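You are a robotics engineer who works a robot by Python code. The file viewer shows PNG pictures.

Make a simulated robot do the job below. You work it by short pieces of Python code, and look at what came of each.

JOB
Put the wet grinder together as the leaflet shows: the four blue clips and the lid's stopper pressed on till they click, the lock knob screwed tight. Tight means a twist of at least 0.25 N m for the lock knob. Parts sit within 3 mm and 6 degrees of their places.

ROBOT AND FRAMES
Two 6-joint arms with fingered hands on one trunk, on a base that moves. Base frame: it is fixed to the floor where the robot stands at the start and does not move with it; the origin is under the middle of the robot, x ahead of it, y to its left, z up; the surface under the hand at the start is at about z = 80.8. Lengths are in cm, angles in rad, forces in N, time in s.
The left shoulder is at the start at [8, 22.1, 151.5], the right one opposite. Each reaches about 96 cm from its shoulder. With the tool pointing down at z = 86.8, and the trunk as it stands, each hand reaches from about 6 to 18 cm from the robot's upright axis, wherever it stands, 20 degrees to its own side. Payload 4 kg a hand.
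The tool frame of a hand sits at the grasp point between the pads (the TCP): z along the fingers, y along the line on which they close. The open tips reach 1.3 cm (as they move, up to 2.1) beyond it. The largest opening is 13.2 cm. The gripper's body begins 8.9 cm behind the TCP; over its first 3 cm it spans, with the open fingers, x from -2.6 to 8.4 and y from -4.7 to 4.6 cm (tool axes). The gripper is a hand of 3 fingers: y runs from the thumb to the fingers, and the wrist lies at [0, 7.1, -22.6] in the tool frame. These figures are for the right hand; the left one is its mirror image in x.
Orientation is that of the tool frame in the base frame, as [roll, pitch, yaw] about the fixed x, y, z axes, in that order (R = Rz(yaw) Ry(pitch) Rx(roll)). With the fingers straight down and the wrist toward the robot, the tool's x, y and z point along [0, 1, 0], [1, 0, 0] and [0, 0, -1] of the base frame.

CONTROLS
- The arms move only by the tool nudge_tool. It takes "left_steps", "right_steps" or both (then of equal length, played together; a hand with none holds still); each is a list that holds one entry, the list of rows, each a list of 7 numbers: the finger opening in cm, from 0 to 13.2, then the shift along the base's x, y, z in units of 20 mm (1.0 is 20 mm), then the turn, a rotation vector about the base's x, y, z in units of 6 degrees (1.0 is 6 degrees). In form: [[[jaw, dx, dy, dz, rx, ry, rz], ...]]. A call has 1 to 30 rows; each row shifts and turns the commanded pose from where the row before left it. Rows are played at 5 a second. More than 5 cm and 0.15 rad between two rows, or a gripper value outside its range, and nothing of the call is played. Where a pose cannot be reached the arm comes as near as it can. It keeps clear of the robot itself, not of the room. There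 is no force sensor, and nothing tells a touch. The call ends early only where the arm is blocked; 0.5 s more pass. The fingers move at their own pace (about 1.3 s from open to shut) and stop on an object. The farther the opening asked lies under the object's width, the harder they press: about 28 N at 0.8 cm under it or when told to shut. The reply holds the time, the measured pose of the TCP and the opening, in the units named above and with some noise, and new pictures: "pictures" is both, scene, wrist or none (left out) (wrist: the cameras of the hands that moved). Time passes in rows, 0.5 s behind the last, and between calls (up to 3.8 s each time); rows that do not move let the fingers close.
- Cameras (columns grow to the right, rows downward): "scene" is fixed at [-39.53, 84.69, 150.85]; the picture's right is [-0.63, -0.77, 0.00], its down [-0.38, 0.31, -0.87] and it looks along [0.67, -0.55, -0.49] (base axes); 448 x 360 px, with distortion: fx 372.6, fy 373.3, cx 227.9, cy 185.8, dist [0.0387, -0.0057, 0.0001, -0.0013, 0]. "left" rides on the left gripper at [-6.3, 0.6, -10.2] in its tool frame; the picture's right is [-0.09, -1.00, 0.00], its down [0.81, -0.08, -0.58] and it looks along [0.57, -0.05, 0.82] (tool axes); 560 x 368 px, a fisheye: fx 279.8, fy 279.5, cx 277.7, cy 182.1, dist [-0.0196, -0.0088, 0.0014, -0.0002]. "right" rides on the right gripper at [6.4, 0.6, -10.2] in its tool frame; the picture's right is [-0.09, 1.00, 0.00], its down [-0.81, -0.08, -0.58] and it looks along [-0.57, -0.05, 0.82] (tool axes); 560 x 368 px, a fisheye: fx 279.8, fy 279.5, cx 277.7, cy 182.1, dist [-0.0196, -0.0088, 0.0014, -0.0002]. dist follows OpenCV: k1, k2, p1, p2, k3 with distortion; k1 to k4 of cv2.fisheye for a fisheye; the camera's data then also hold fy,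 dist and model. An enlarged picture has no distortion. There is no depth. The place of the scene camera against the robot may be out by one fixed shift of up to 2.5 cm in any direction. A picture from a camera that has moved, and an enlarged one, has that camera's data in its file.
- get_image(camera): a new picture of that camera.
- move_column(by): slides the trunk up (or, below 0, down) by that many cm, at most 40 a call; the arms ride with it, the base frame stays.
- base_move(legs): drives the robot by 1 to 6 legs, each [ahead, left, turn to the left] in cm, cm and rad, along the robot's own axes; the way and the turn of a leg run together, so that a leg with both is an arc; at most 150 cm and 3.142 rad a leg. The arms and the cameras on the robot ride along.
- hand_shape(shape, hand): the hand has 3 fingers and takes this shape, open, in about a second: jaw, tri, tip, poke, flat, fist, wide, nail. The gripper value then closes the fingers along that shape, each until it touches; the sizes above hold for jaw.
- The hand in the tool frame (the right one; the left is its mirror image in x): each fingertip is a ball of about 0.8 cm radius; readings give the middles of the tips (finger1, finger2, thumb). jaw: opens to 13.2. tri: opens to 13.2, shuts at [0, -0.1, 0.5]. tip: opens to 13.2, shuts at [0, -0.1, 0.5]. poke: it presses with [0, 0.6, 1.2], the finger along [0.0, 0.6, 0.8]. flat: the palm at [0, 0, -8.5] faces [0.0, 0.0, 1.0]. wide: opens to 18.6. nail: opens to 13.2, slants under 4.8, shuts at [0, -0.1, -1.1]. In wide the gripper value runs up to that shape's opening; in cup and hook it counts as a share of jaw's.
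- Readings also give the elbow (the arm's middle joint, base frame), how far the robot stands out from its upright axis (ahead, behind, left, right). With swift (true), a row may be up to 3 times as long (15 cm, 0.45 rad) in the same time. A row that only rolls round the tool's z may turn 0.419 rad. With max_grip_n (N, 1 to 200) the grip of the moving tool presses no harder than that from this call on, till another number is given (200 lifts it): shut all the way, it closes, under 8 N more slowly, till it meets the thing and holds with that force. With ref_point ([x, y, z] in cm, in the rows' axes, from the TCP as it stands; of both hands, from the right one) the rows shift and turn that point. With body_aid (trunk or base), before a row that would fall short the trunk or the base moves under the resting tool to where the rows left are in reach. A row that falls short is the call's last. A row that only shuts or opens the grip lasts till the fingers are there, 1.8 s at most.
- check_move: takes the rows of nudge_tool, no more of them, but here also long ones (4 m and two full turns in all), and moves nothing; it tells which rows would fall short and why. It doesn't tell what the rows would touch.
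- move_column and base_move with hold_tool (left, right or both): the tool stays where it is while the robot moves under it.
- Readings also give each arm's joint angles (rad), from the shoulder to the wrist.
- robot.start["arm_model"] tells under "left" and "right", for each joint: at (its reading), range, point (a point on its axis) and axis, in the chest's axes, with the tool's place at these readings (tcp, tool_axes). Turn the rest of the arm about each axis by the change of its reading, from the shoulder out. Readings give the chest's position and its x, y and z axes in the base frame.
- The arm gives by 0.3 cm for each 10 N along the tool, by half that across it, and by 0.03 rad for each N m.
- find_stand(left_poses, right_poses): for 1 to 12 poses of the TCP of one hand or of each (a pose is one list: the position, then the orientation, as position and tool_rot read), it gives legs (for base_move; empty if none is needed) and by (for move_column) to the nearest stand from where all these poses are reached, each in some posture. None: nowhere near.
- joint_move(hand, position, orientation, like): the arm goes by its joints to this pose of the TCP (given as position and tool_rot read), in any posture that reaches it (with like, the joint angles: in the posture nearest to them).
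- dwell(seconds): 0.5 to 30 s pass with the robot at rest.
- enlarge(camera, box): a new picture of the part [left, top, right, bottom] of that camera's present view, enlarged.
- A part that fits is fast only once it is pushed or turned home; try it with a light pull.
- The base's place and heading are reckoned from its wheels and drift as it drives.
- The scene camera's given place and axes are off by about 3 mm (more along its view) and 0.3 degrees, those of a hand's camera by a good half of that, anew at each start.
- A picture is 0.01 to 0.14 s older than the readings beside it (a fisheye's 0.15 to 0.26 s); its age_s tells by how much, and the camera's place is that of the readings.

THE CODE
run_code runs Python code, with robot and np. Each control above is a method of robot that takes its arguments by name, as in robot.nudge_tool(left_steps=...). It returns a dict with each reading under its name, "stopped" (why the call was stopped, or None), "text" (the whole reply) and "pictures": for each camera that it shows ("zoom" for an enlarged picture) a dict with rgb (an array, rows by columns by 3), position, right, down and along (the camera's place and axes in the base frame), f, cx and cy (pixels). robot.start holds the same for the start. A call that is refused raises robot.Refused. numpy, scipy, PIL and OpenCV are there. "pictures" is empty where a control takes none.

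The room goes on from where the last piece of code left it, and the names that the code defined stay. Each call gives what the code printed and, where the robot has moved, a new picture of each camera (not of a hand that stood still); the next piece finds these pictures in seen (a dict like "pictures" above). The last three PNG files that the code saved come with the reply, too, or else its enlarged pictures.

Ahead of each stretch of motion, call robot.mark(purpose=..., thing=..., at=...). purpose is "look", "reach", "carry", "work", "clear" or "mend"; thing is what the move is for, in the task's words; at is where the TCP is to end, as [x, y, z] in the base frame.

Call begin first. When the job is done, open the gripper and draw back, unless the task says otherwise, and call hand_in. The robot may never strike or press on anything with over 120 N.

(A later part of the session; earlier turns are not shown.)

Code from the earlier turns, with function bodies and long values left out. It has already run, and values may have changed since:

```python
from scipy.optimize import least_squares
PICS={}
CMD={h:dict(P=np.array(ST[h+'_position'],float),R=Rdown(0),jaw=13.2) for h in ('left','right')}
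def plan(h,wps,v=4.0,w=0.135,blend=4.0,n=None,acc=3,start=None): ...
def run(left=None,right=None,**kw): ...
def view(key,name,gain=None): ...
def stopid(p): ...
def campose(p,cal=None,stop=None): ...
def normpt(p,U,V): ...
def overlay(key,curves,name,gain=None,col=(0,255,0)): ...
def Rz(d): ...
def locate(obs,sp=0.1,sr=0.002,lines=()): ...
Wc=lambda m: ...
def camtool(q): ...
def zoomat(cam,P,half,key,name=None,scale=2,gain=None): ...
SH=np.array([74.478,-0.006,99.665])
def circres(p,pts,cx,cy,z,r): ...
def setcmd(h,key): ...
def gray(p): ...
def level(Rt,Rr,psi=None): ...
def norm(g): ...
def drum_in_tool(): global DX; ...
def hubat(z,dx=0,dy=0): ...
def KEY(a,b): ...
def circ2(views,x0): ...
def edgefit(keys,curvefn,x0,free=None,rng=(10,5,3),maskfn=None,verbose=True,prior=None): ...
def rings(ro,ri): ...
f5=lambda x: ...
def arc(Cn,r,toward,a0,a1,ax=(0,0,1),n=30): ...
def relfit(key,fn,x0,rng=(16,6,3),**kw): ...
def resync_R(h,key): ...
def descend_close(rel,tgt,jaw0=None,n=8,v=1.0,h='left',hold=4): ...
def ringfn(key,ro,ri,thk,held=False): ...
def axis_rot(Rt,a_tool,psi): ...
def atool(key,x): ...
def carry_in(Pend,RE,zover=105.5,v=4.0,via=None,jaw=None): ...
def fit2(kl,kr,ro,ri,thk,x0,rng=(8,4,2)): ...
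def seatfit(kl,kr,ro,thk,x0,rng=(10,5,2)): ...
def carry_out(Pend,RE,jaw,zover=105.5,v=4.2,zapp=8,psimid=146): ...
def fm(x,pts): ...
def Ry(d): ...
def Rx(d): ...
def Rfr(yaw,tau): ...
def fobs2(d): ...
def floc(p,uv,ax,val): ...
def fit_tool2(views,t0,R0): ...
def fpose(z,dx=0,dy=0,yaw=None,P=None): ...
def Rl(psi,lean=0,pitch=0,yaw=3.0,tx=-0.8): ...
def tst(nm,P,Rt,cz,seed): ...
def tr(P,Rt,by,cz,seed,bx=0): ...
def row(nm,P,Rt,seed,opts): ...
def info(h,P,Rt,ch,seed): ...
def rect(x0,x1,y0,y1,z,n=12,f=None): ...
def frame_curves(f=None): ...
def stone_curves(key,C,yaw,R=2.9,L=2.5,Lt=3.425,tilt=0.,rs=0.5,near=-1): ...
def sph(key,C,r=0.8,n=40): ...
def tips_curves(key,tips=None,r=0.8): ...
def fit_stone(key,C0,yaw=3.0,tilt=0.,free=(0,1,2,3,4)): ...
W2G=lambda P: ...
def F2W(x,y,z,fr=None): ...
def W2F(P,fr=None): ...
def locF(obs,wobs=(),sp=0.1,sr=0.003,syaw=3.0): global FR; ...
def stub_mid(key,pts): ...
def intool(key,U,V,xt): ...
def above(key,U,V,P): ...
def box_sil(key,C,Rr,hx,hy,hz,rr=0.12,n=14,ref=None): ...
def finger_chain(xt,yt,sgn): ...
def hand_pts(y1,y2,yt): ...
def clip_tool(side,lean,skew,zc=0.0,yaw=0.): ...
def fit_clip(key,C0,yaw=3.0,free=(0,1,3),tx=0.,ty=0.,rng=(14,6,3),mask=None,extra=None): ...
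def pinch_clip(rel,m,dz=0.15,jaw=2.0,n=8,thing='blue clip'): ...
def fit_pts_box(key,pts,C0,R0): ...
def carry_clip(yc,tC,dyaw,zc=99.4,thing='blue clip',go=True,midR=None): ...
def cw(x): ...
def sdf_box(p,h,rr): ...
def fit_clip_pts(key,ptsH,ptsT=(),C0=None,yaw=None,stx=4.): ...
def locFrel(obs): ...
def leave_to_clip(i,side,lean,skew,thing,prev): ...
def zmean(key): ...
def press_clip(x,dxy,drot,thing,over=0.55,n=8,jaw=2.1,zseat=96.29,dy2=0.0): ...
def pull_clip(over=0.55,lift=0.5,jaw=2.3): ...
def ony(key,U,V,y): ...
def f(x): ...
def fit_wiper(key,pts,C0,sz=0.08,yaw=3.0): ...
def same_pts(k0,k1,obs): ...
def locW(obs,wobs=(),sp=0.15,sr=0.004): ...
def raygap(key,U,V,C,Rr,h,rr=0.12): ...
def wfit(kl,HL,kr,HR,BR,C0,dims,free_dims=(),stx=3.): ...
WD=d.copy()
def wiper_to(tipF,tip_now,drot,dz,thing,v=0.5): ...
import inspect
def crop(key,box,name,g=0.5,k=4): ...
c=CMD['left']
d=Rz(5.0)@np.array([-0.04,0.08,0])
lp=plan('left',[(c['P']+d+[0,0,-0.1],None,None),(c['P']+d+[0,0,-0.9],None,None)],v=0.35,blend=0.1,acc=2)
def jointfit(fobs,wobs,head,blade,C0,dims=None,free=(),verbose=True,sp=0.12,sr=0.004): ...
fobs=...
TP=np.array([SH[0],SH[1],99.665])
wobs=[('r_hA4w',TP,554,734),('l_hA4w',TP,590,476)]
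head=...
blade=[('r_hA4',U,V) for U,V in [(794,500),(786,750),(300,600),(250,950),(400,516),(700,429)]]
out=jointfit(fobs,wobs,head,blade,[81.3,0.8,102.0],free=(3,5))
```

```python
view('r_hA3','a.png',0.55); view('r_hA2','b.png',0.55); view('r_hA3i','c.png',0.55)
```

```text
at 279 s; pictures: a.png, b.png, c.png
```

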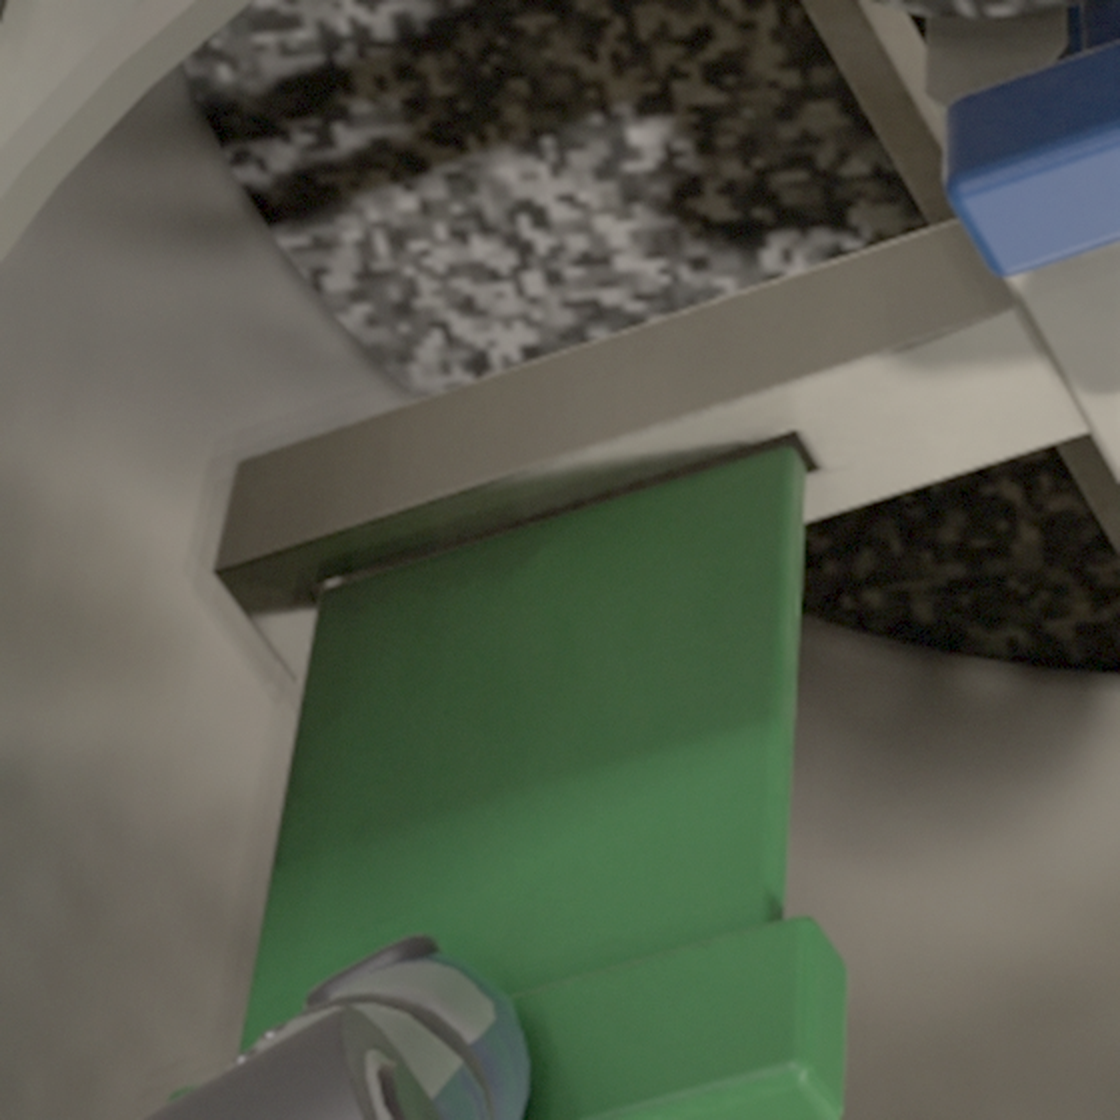

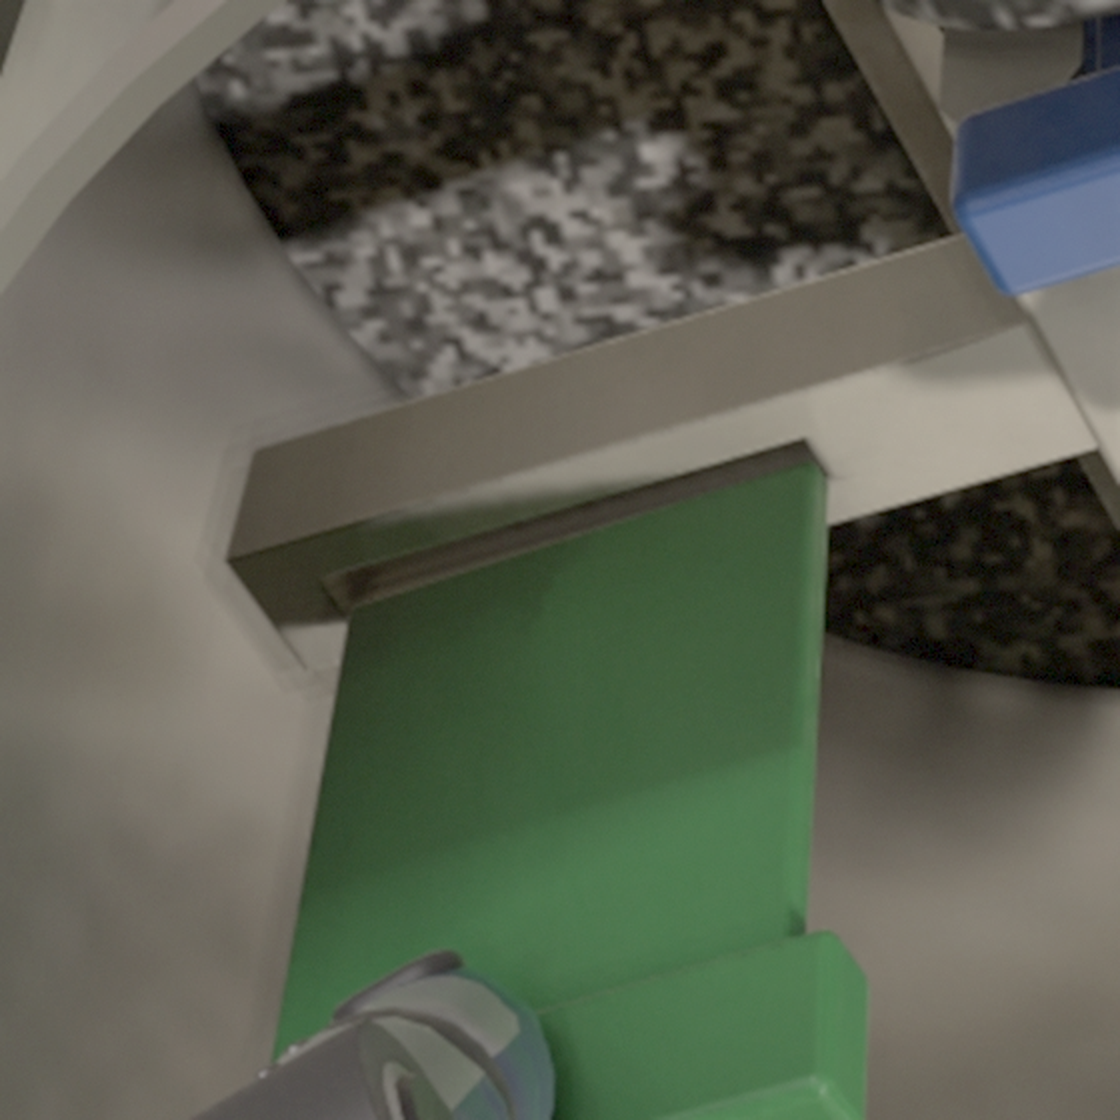

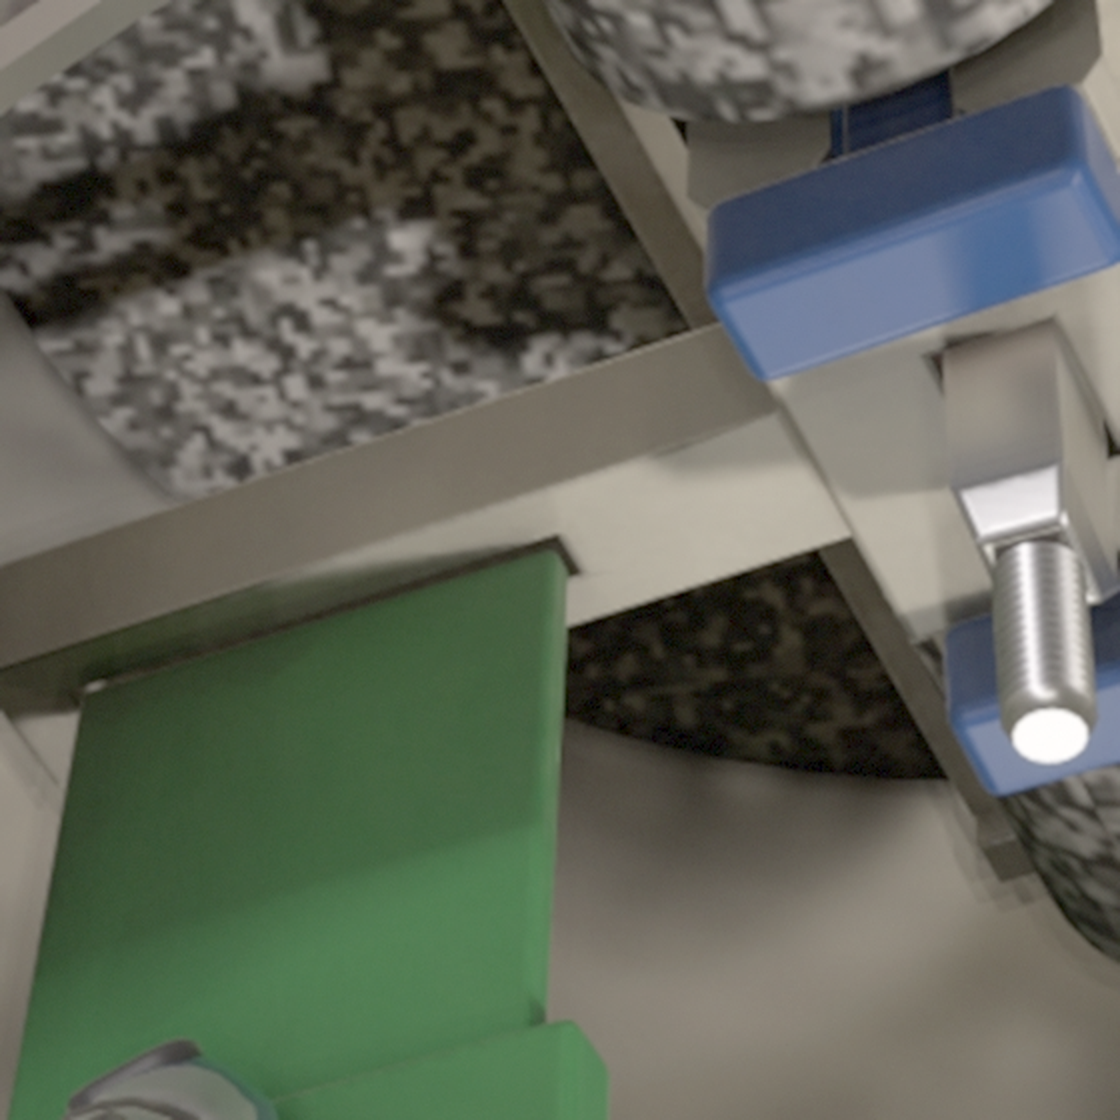

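```python
for k in ['r_hA2','r_hA3','r_hA3i','l_hA2','l_hA3']: print(k,PICS[k]['position'])
D4=out[1]
f3=[('r_hA3',(10.1,-0.8,0),216,571),('r_hA3',(10.1,0.8,0),296,682),('r_hA3',(4.44,-0.27,0),795,431),('r_hA3',(4.44,0.27,0),818,468),('r_hA3',(2.03,0.8,0),1088,433),
('l_hA3',(10.1,0.8,0),513,215),('l_hA3',(10.1,-0.8,0),698,232),('l_hA3',(2.03,0.8,0),446,1092)]
w3=[('r_hA3i',TP,1050,735)]
h3=[('l_hA3',U,V) for U,V in [(540,320),(527,450),(503,670),(488,800),(465,1080),(686,320),(667,500),(647,650),(610,900),(596,1080),(570,267),(650,272)]]+[('r_hA3',U,V) for U,V in [(846,990),(845,1090),(830,937)]]
b3=[('r_hA3',U,V) for U,V in [(803,520),(795,780),(311,640),(255,990),(400,567),(700,473)]]
o3=jointfit(f3,w3,h3,b3,[81.3,0.6,102.4],dims=D4)
f2=[('r_hA2',(10.1,-0.8,0),227,559),('r_hA2',(10.1,0.8,0),306,670),('r_hA2',(9.4,-0.27,0),321,580),('r_hA2',(4.44,-0.27,0),805,438),('r_hA2',(4.44,0.27,0),829,477),('r_hA2',(2.03,0.8,0),1098,449),
('l_hA2',(10.1,0.8,0),510,192),('l_hA2',(10.1,-0.8,0),692,213),('l_hA2',(2.03,-0.8,0),577,1084)]
h2=[('l_hA2',U,V) for U,V in [(491,300),(479,420),(455,640),(440,770),(413,1080),(636,300),(617,470),(598,610),(566,870),(544,1080),(530,237),(600,243)]]+[('r_hA2',U,V) for U,V in [(866,1000),(865,1100),(850,950)]]
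b2=[('r_hA2',U,V) for U,V in [(826,530),(816,790),(340,660),(282,1000),(420,586),(700,497)]]
o2=jointfit(f2,[],h2,b2,[81.3,1.0,102.1],dims=D4)
```

```text
r_hA2 [ 69.25 -23.87 123.4 ]
r_hA3 [ 69.28 -23.87 123.4 ]
r_hA3i [ 69.28 -23.87 123.4 ]
l_hA2 [ 83.99   1.74 114.42]
l_hA3 [ 83.88   1.21 114.75]
res pts [-0.02 -0.01  0.02  0.   -0.01 -0.01  0.01  0.02 -0.01 -0.01 -0.   -0.    0.01  0.   -0.01 -0.01 -0.    0.  ]
res sil [-0.   -0.    0.01  0.02 -0.02  0.    0.02  0.01 -0.03  0.01 -0.01  0.01 -0.03 -0.01  0.    0.    0.03  0.02 -0.03 -0.    0.  ]
cams [ 0.13  0.03 -0.05] [ 0.   -0.16 -0.08] [-0.   -0.02  0.  ] [0.01 0.01 0.07]
frame [-0.01  0.01  0.14  6.09 -0.24 -0.04] sd [0.03 0.07 0.07 0.23 1.12 0.37]
wiper [ 81.27   0.73 102.2    4.91  -0.13  -0.64] sd [0.03 0.06 0.07 0.23 0.31 0.24] dims [2.887 0.392 0.765 2.385 0.19  2.874]
corner -1 [ 4.53  0.03 -0.  ]
corner 1 [ 9.3  -0.06  0.05]
res pts [-0.01  0.    0.02  0.01 -0.01 -0.02  0.   -0.    0.01  0.01 -0.   -0.01 -0.01 -0.01  0.01  0.01 -0.   -0.  ]
res sil [-0.   -0.    0.01  0.02 -0.01 -0.    0.01 -0.   -0.01  0.01 -0.01  0.01 -0.02 -0.    0.01  0.01  0.03  0.02 -0.    0.   -0.01]
cams [-0.01 -0.1  -0.06] [-0.04 -0.02 -0.19] [ 0.03  0.04 -0.03] [-0.03 -0.05  0.22]
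frame [-0.02  0.09  0.15  5.47 -0.81  1.66] sd [0.09 0.09 0.09 0.23 1.09 0.35]
wiper [ 81.26   1.04 101.94   5.93  -0.25  -0.34] sd [0.08 0.09 0.09 0.23 0.31 0.24] dims [2.887 0.392 0.765 2.385 0.19  2.874]
corner -1 [ 4.52  0.26 -0.12]
corner 1 [9.29 0.3  0.05]
at 279 s; pictures: none, as the robot has not moved
```

```python
c=CMD['left']
d=Rz(6.0)@np.array([0.04,0.04,0])
Rn=Rz(1.0)@c['R']
robot.mark(purpose='mend',thing='green wiper',at=(c['P']+d+[0,0,0.95]).tolist())
lp=plan('left',[(c['P']+[0,0,0.7],None,None),(c['P']+d+[0,0,0.95],Rn,None)],v=0.45,blend=0.2,acc=2)
print(len(lp))
run(left=lp)
def shots(tag,sx=1):
    zoomat('right',F2W(sx*6.9,0,95.8),3.6,'r_'+tag,'a.png',scale=2,gain=0.55)
    zoomat('left',F2W(sx*6.9,0,96.5),4.5,'l_'+tag,'b.png',scale=2,gain=0.7)
    zoomat('left',F2W(-sx*2,0,96),8,'l_'+tag+'w','c.png',scale=2,gain=0.6)
    zoomat('right',F2W(0,0,95.8),7.5,'r_'+tag+'w',None,scale=2)
shots('hA5')
```

```text
4
left P [ 81.18   0.79 103.04] err [-0.067 -0.199 -0.095] psi 97.0 roterr(deg) [0.04 0.16 0.14] w 0.57 q [-0.239  0.942  0.829  0.538 -1.285  1.785] t 280.6 stopped None
at 281 s; pictures: scene, left, a.png, b.png, c.png
```

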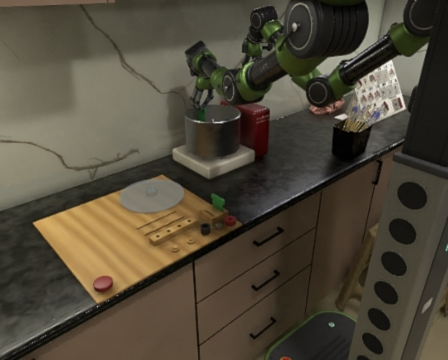

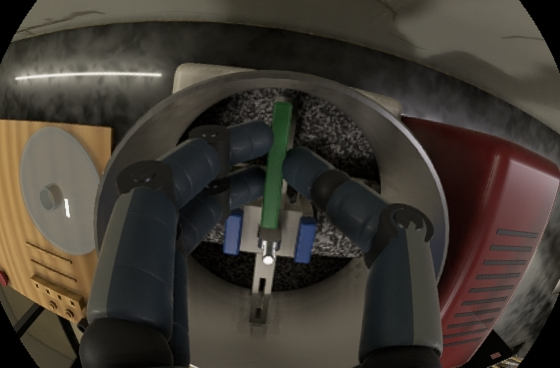

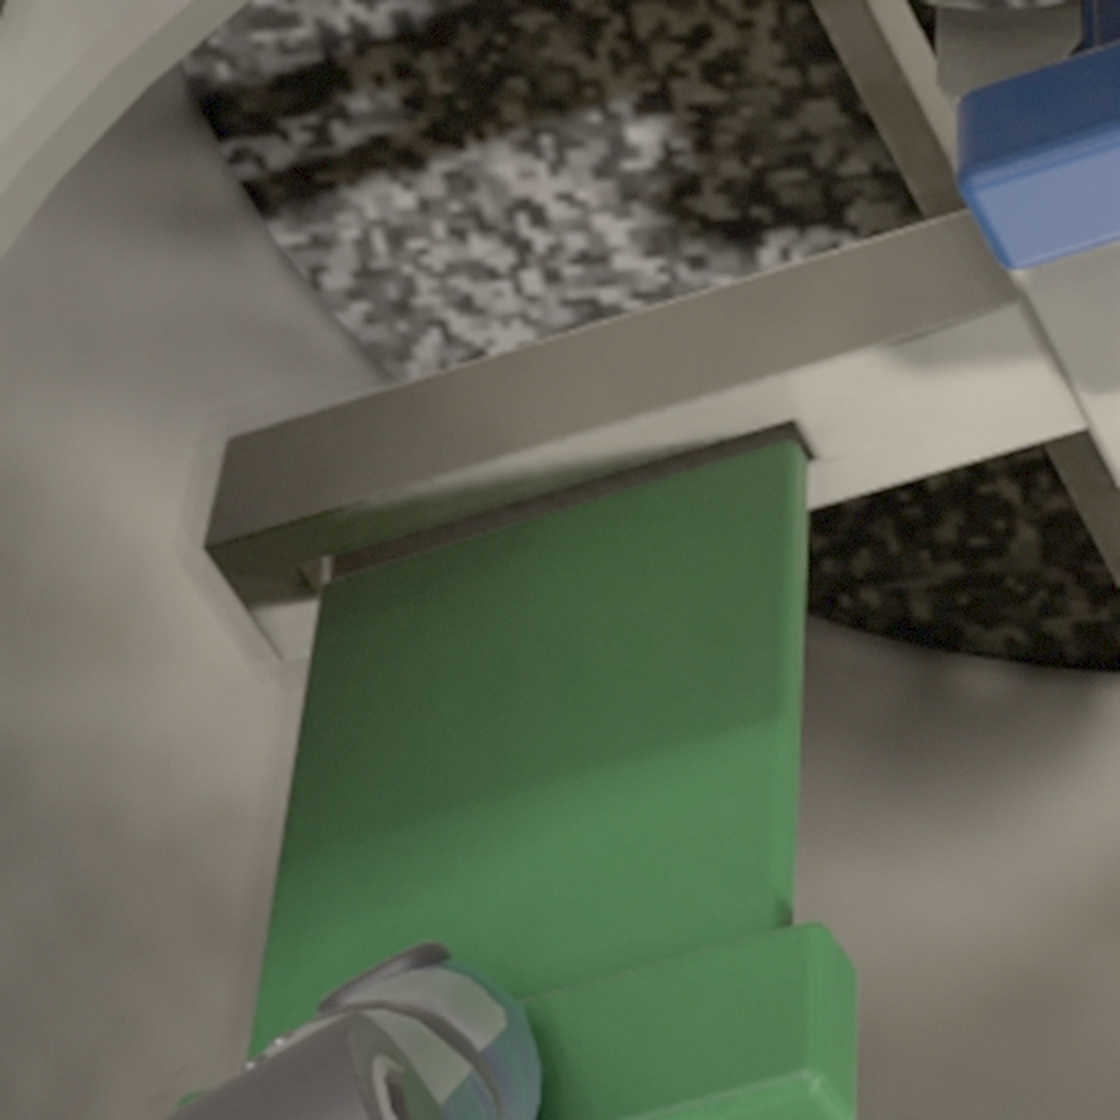

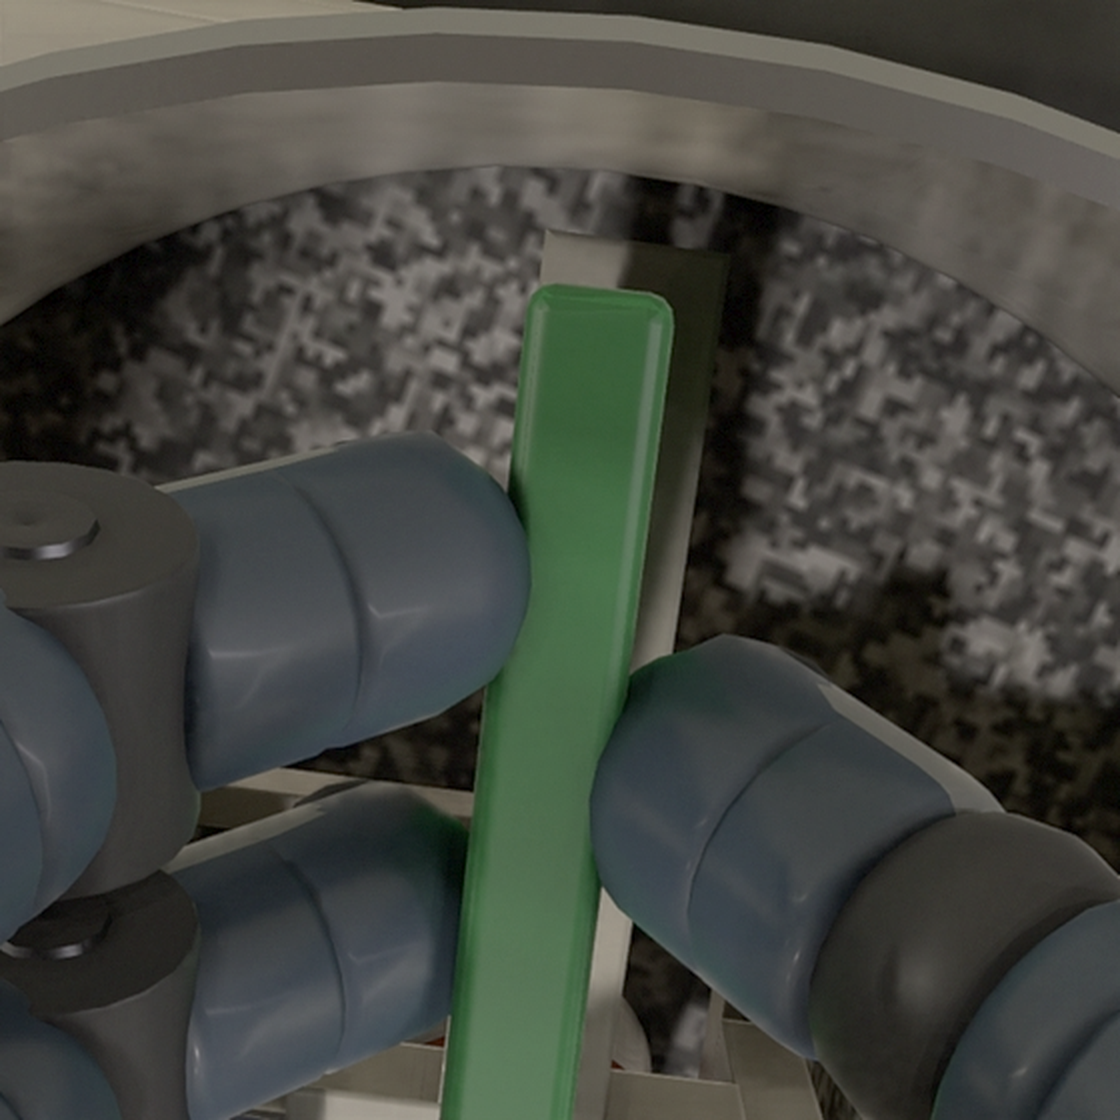

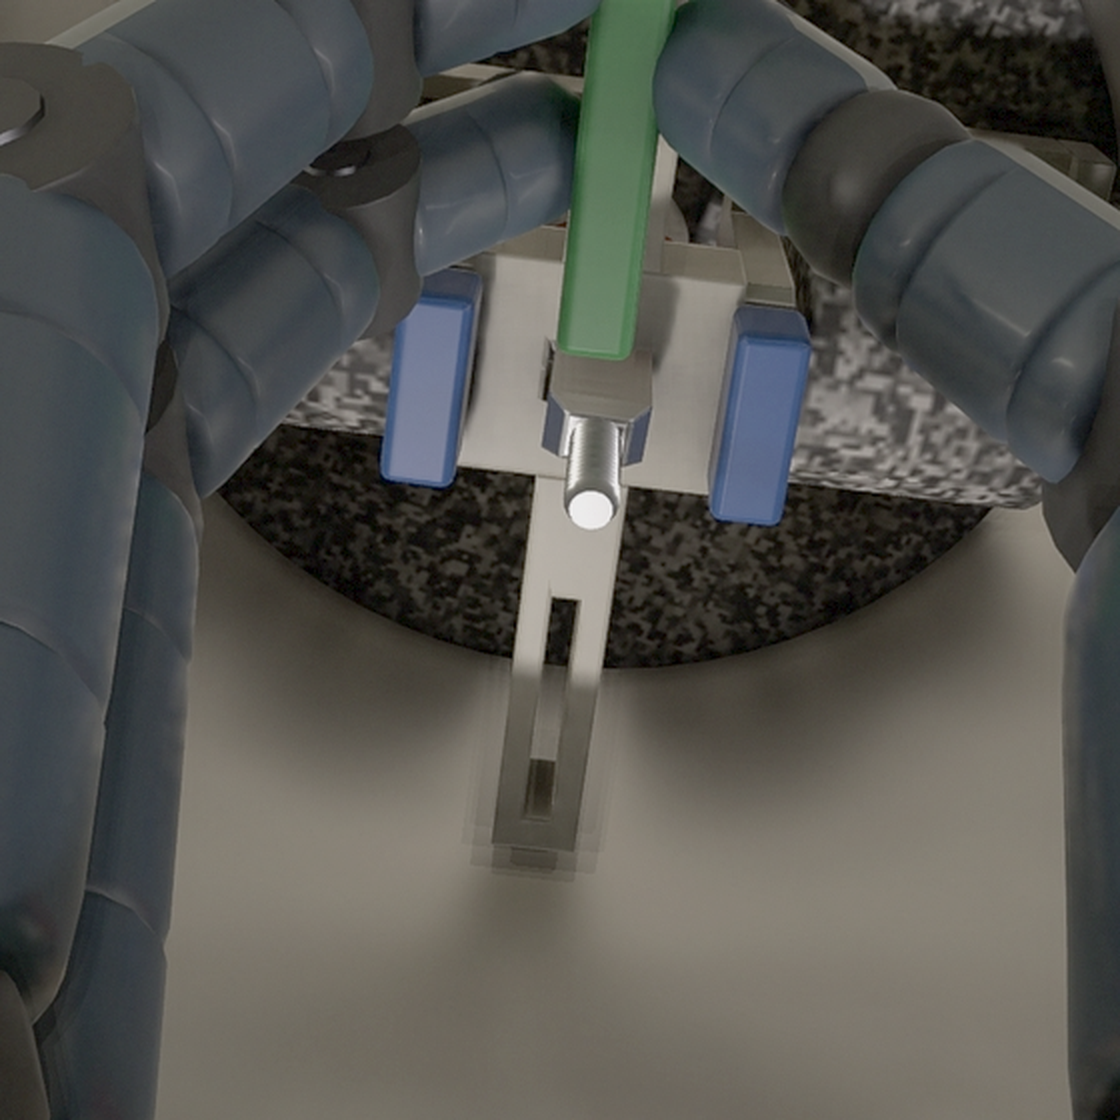

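```python
f5=[('r_hA5',(10.1,-0.8,0),205,546),('r_hA5',(10.1,0.8,0),283,659),('r_hA5',(9.4,-0.27,0),298,567),('r_hA5',(4.44,-0.27,0),793,421),('r_hA5',(4.44,0.27,0),817,459),('r_hA5',(2.03,0.8,0),1088,430),
('l_hA5',(10.1,0.8,0),546,230),('l_hA5',(10.1,-0.8,0),727,255),('l_hA5',(2.03,-0.8,0),607,1100),
('l_hA5w',(-4.44,0.27,0),551,597),('l_hA5w',(-4.44,-0.27,0),581,599),('l_hA5w',(-9.4,0.27,0),525,816),('l_hA5w',(-9.4,-0.27,0),551,818),('l_hA5w',(-10.1,0.8,0),492,843),('l_hA5w',(-10.1,-0.8,0),575,850),('l_hA5w',(-2.03,0.8,0),535,476)]
w5=[('l_hA5w',TP,592,510)]
h5=[('l_hA5',U,V) for U,V in [(523,340),(511,470),(486,690),(471,820),(445,1080),(672,340),(651,520),(630,660),(597,920),(578,1080),(560,284),(640,291)]]+[('l_hA5w',592,358)]+[('r_hA5',U,V) for U,V in [(857,1000),(856,1100),(840,943)]]
b5=[('r_hA5',U,V) for U,V in [(808,520),(797,790),(314,640),(259,1000),(400,563),(700,468)]]
o5=jointfit(f5,w5,h5,b5,[81.3,0.8,102.3],dims=D4)
```

```text
res pts [ 0.   -0.02  0.02  0.04  0.01 -0.03 -0.01 -0.03 -0.01  0.01 -0.02  0.   -0.01 -0.03  0.01 -0.03 -0.04  0.14  0.02 -0.04  0.02 -0.02 -0.03  0.01  0.01  0.01
 -0.    0.01 -0.   -0.    0.03 -0.04 -0.   -0.01]
res sil [ 0.01 -0.    0.01  0.01  0.    0.    0.01 -0.   -0.    0.   -0.    0.01  0.02 -0.01 -0.01  0.02  0.02 -0.    0.01 -0.01 -0.    0.  ]
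cams [ 0.15  0.04 -0.1 ] [ 0.14 -0.21 -0.21] [ 0.04  0.09 -0.06] [-0.06 -0.04  0.17]
frame [-0.02  0.09  0.05  4.56  2.32  0.06] sd [0.05 0.03 0.07 0.17 0.77 0.19]
wiper [ 81.2    0.86 102.21   5.32  -1.72  -0.51] sd [0.05 0.03 0.08 0.22 0.29 0.23] dims [2.887 0.392 0.765 2.385 0.19  2.874]
corner -1 [4.45 0.01 0.12]
corner 1 [9.22 0.07 0.16]
at 281 s; pictures: none, as the robot has not moved
```

```python
f5b=[f for f in f5 if not (f[0]=='l_hA5' and f[1][0]==2.03)]
o5=jointfit(f5b,w5,h5,b5,[81.3,0.8,102.3],dims=D4)
f2b=f2[:-1]; o2=jointfit(f2b,[],h2,b2,[81.3,1.0,102.1],dims=D4)
f3b=f3[:-1]; o3=jointfit(f3b,w3,h3,b3,[81.3,0.6,102.4],dims=D4)
```

```text
res pts [-0.   -0.    0.01  0.04  0.01 -0.02  0.01 -0.03  0.    0.01 -0.01 -0.01 -0.02 -0.01  0.02 -0.01  0.01 -0.01  0.01  0.01 -0.04  0.    0.01  0.02 -0.   -0.01
 -0.01  0.01  0.02 -0.   -0.   -0.01]
res sil [ 0.01 -0.    0.    0.01 -0.    0.    0.01 -0.   -0.    0.01 -0.    0.01  0.01 -0.01 -0.    0.01  0.02 -0.    0.01 -0.01 -0.01  0.01]
cams [ 0.16  0.06 -0.12] [-0.01 -0.17 -0.34] [ 0.03  0.01 -0.04] [ 0.02 -0.1   0.28]
frame [-0.06  0.08  0.08  4.42  0.89 -0.37] sd [0.05 0.03 0.07 0.18 0.78 0.2 ]
wiper [ 81.19   0.86 102.21   5.17  -1.32  -0.66] sd [0.05 0.03 0.08 0.22 0.3  0.23] dims [2.887 0.392 0.765 2.385 0.19  2.874]
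corner -1 [4.5  0.08 0.04]
corner 1 [9.27 0.14 0.06]
res pts [-0.01  0.    0.02  0.01 -0.01 -0.02  0.   -0.    0.01  0.01 -0.   -0.01 -0.01 -0.01  0.    0.01]
res sil [ 0.   -0.    0.01  0.02 -0.01 -0.    0.01 -0.   -0.01  0.02 -0.01  0.01 -0.02 -0.    0.01  0.01  0.03  0.02 -0.    0.   -0.01]
cams [-0.02 -0.1  -0.05] [-0.05 -0.02 -0.17] [ 0.03  0.04 -0.03] [-0.04 -0.03  0.21]
frame [-0.02  0.11  0.12  5.35 -0.84  1.58] sd [0.09 0.1  0.11 0.37 1.11 0.4 ]
wiper [ 81.26   1.03 101.93   5.94  -0.27  -0.32] sd [0.08 0.09 0.1  0.23 0.32 0.25] dims [2.887 0.392 0.765 2.385 0.19  2.874]
corner -1 [ 4.51  0.24 -0.1 ]
corner 1 [9.28 0.29 0.06]
res pts [-0.02 -0.01  0.02  0.   -0.   -0.01  0.02  0.02 -0.01 -0.01 -0.   -0.01  0.    0.   -0.    0.  ]
res sil [-0.   -0.    0.01  0.02 -0.02  0.    0.02  0.01 -0.03  0.01 -0.01  0.01 -0.03 -0.01  0.01  0.    0.03  0.02 -0.02 -0.   -0.  ]
cams [ 0.12  0.02 -0.02] [-0.   -0.19 -0.03] [-0.   -0.03  0.02] [0.01 0.06 0.02]
frame [-0.01  0.06  0.08  5.76 -0.45 -0.28] sd [0.03 0.08 0.09 0.37 1.13 0.42]
wiper [ 81.27   0.72 102.2    4.94  -0.17  -0.58] sd [0.03 0.07 0.07 0.23 0.31 0.24] dims [2.887 0.392 0.765 2.385 0.19  2.874]
corner -1 [ 4.51 -0.01  0.04]
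corner 1 [ 9.28 -0.08  0.07]
at 281 s; pictures: none, as the robot has not moved
```

```python
c=CMD['left']
d=Rz(4.5)@np.array([0.10,-0.03,0])
Rn=Rz(-0.4)@c['R']
robot.mark(purpose='carry',thing='green wiper',at=(c['P']+d+[0,0,-5.8]).tolist())
lp=[(c['P']+d+[0,0,z],Rn,0.0) for z in (0,-0.1,-0.3,-0.55)]
run(left=lp)
shots('hA6')
```

```text
left P [ 81.31   0.76 102.72] err [-0.039 -0.207  0.135] psi 96.4 roterr(deg) [ 0.09  0.23 -0.02] w 0.57 q [-0.239  0.953  0.798  0.545 -1.271  1.766] t 281.7 stopped None
at 282 s; pictures: scene, left, a.png, b.png, c.png
```

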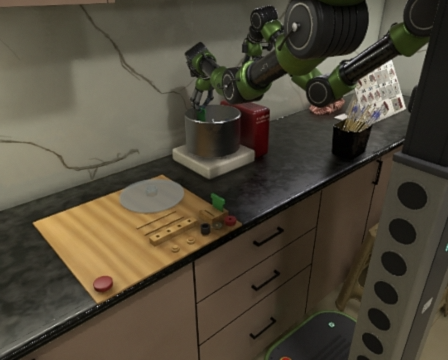

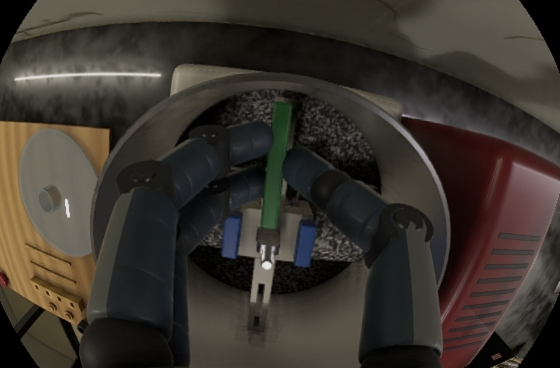

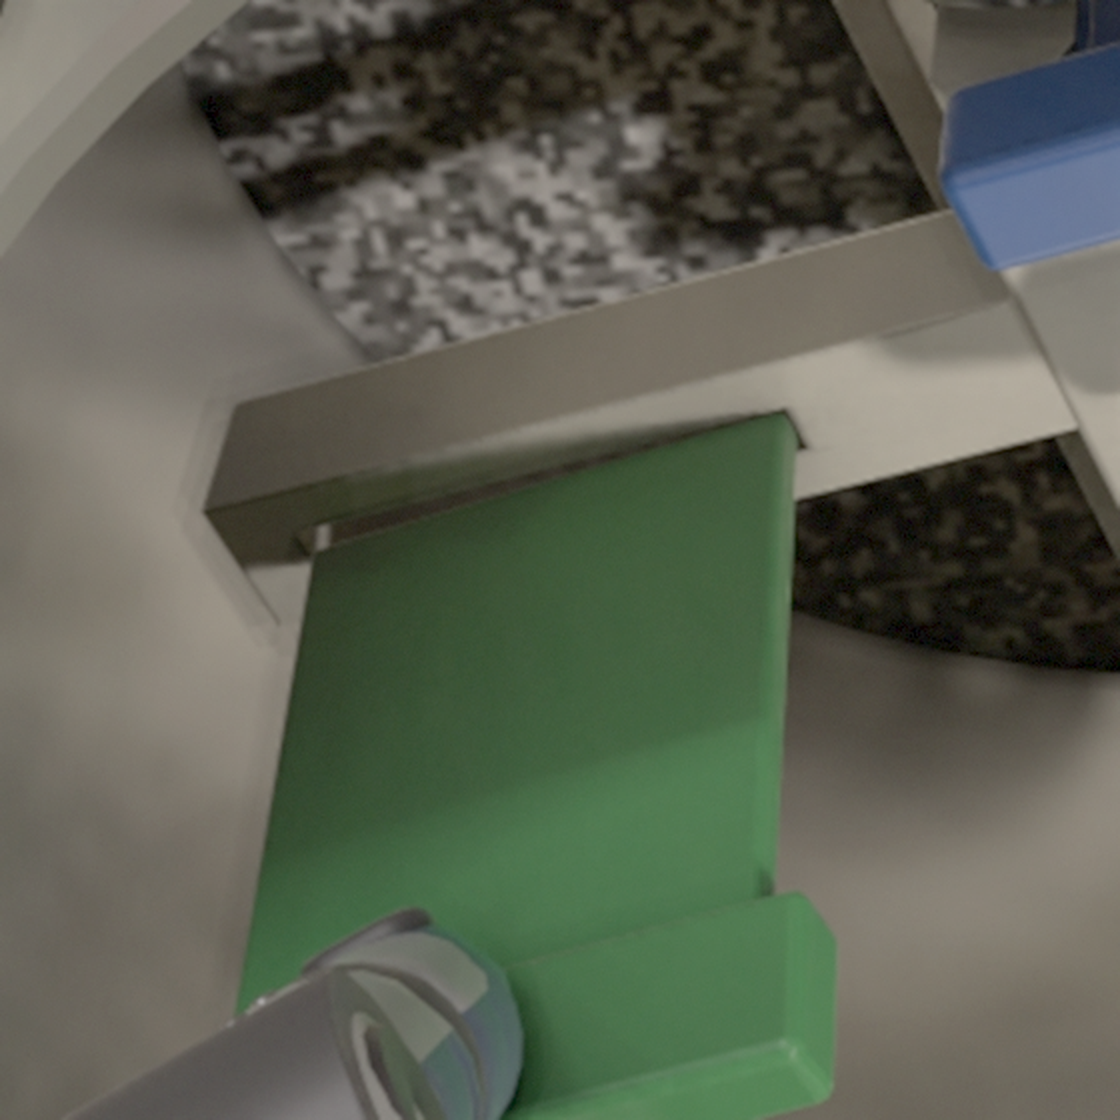

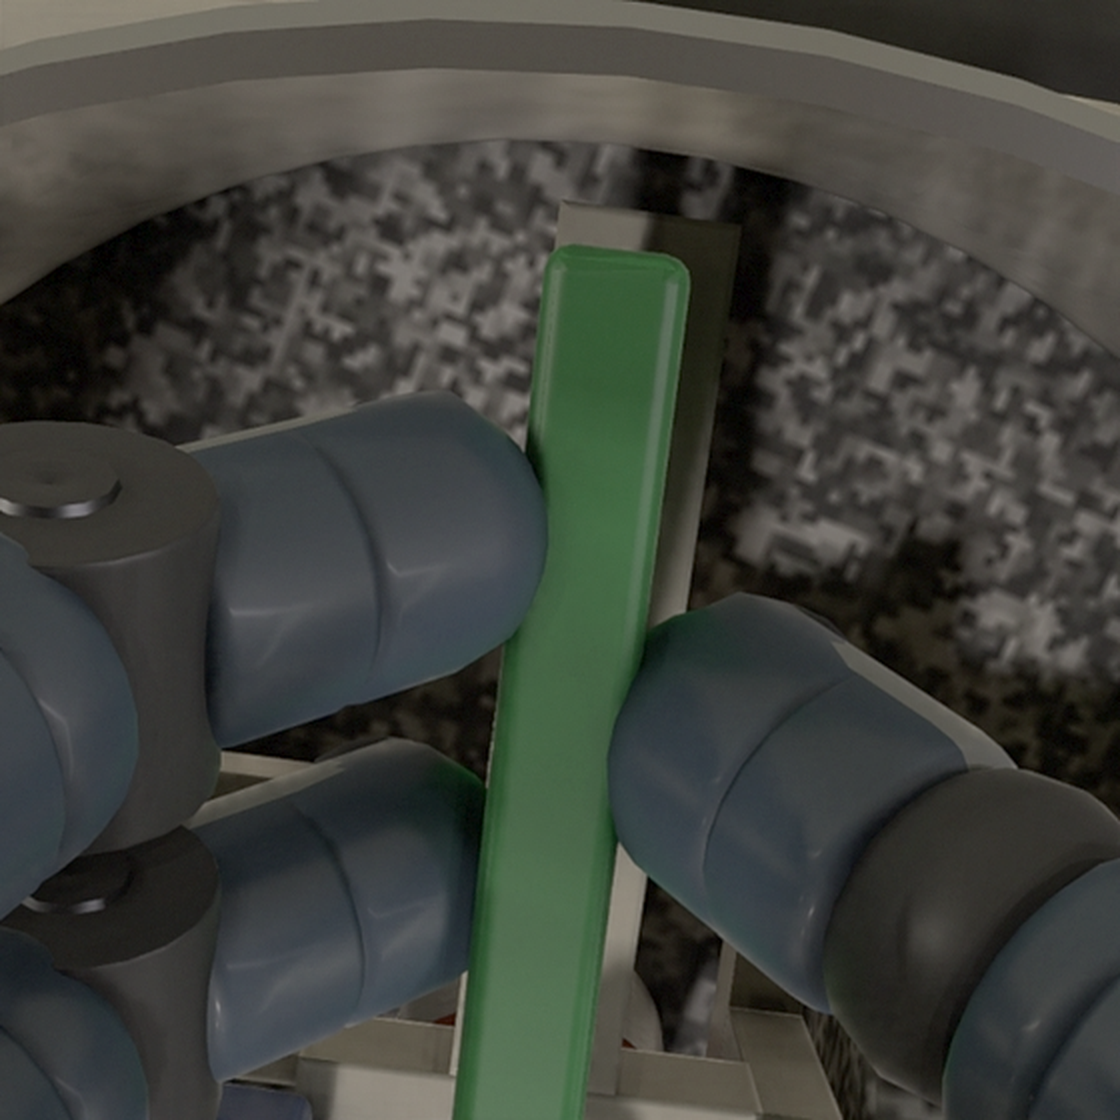

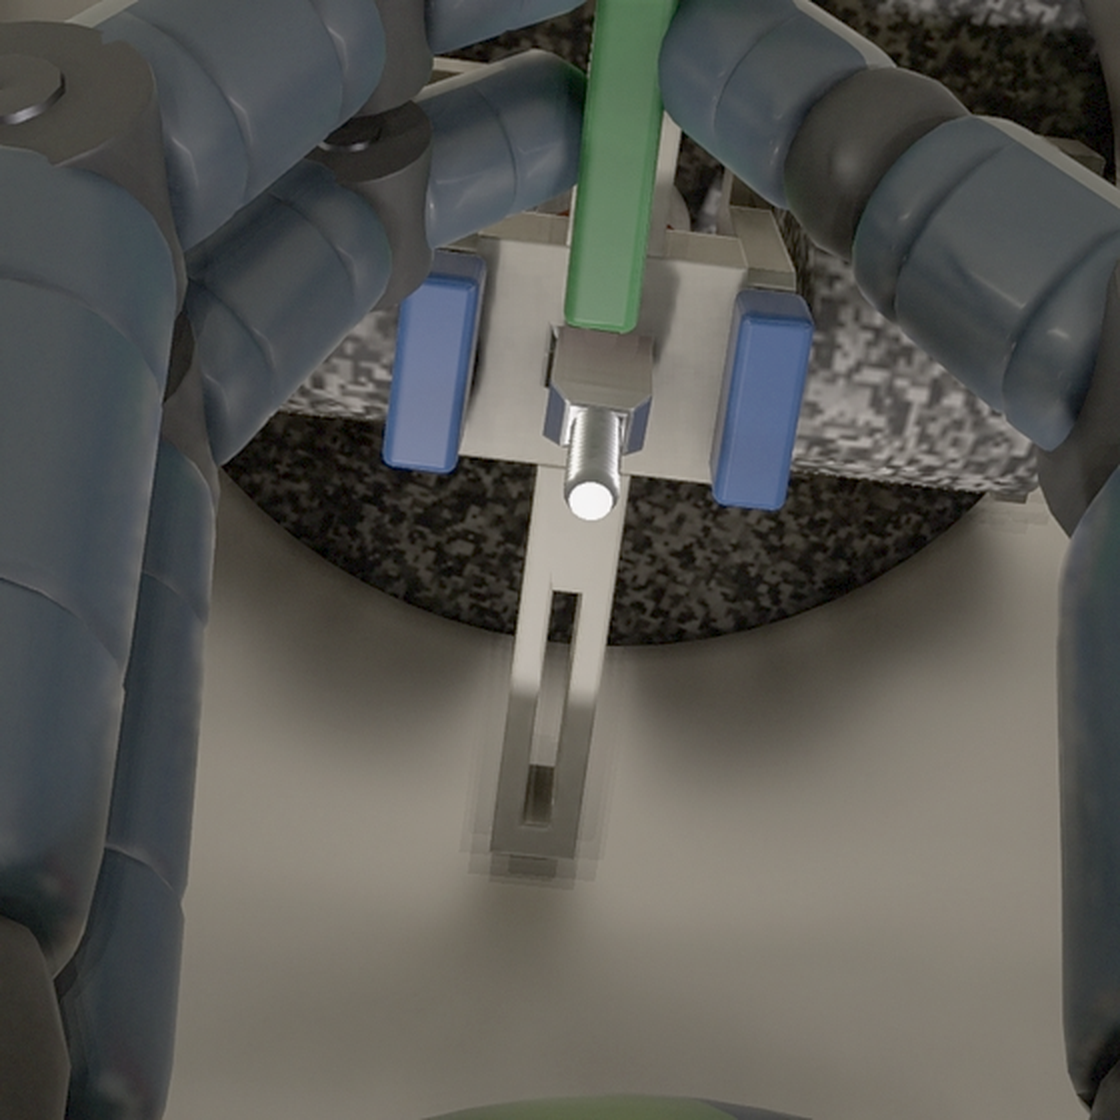

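```python
zoomat('right',F2W(4.6,0,95.6),1.6,'r_hA6i',None,scale=2)
crop('r_hA6i',(440,420,700,680),'c1.png',0.55,8)
crop('r_hA3i',(440,440,700,700),'c2.png',0.55,8)
crop('r_hA6',(200,440,460,700),'c3.png',0.45,8)
```

```text
at 282 s; pictures: c1.png, c2.png, c3.png
```

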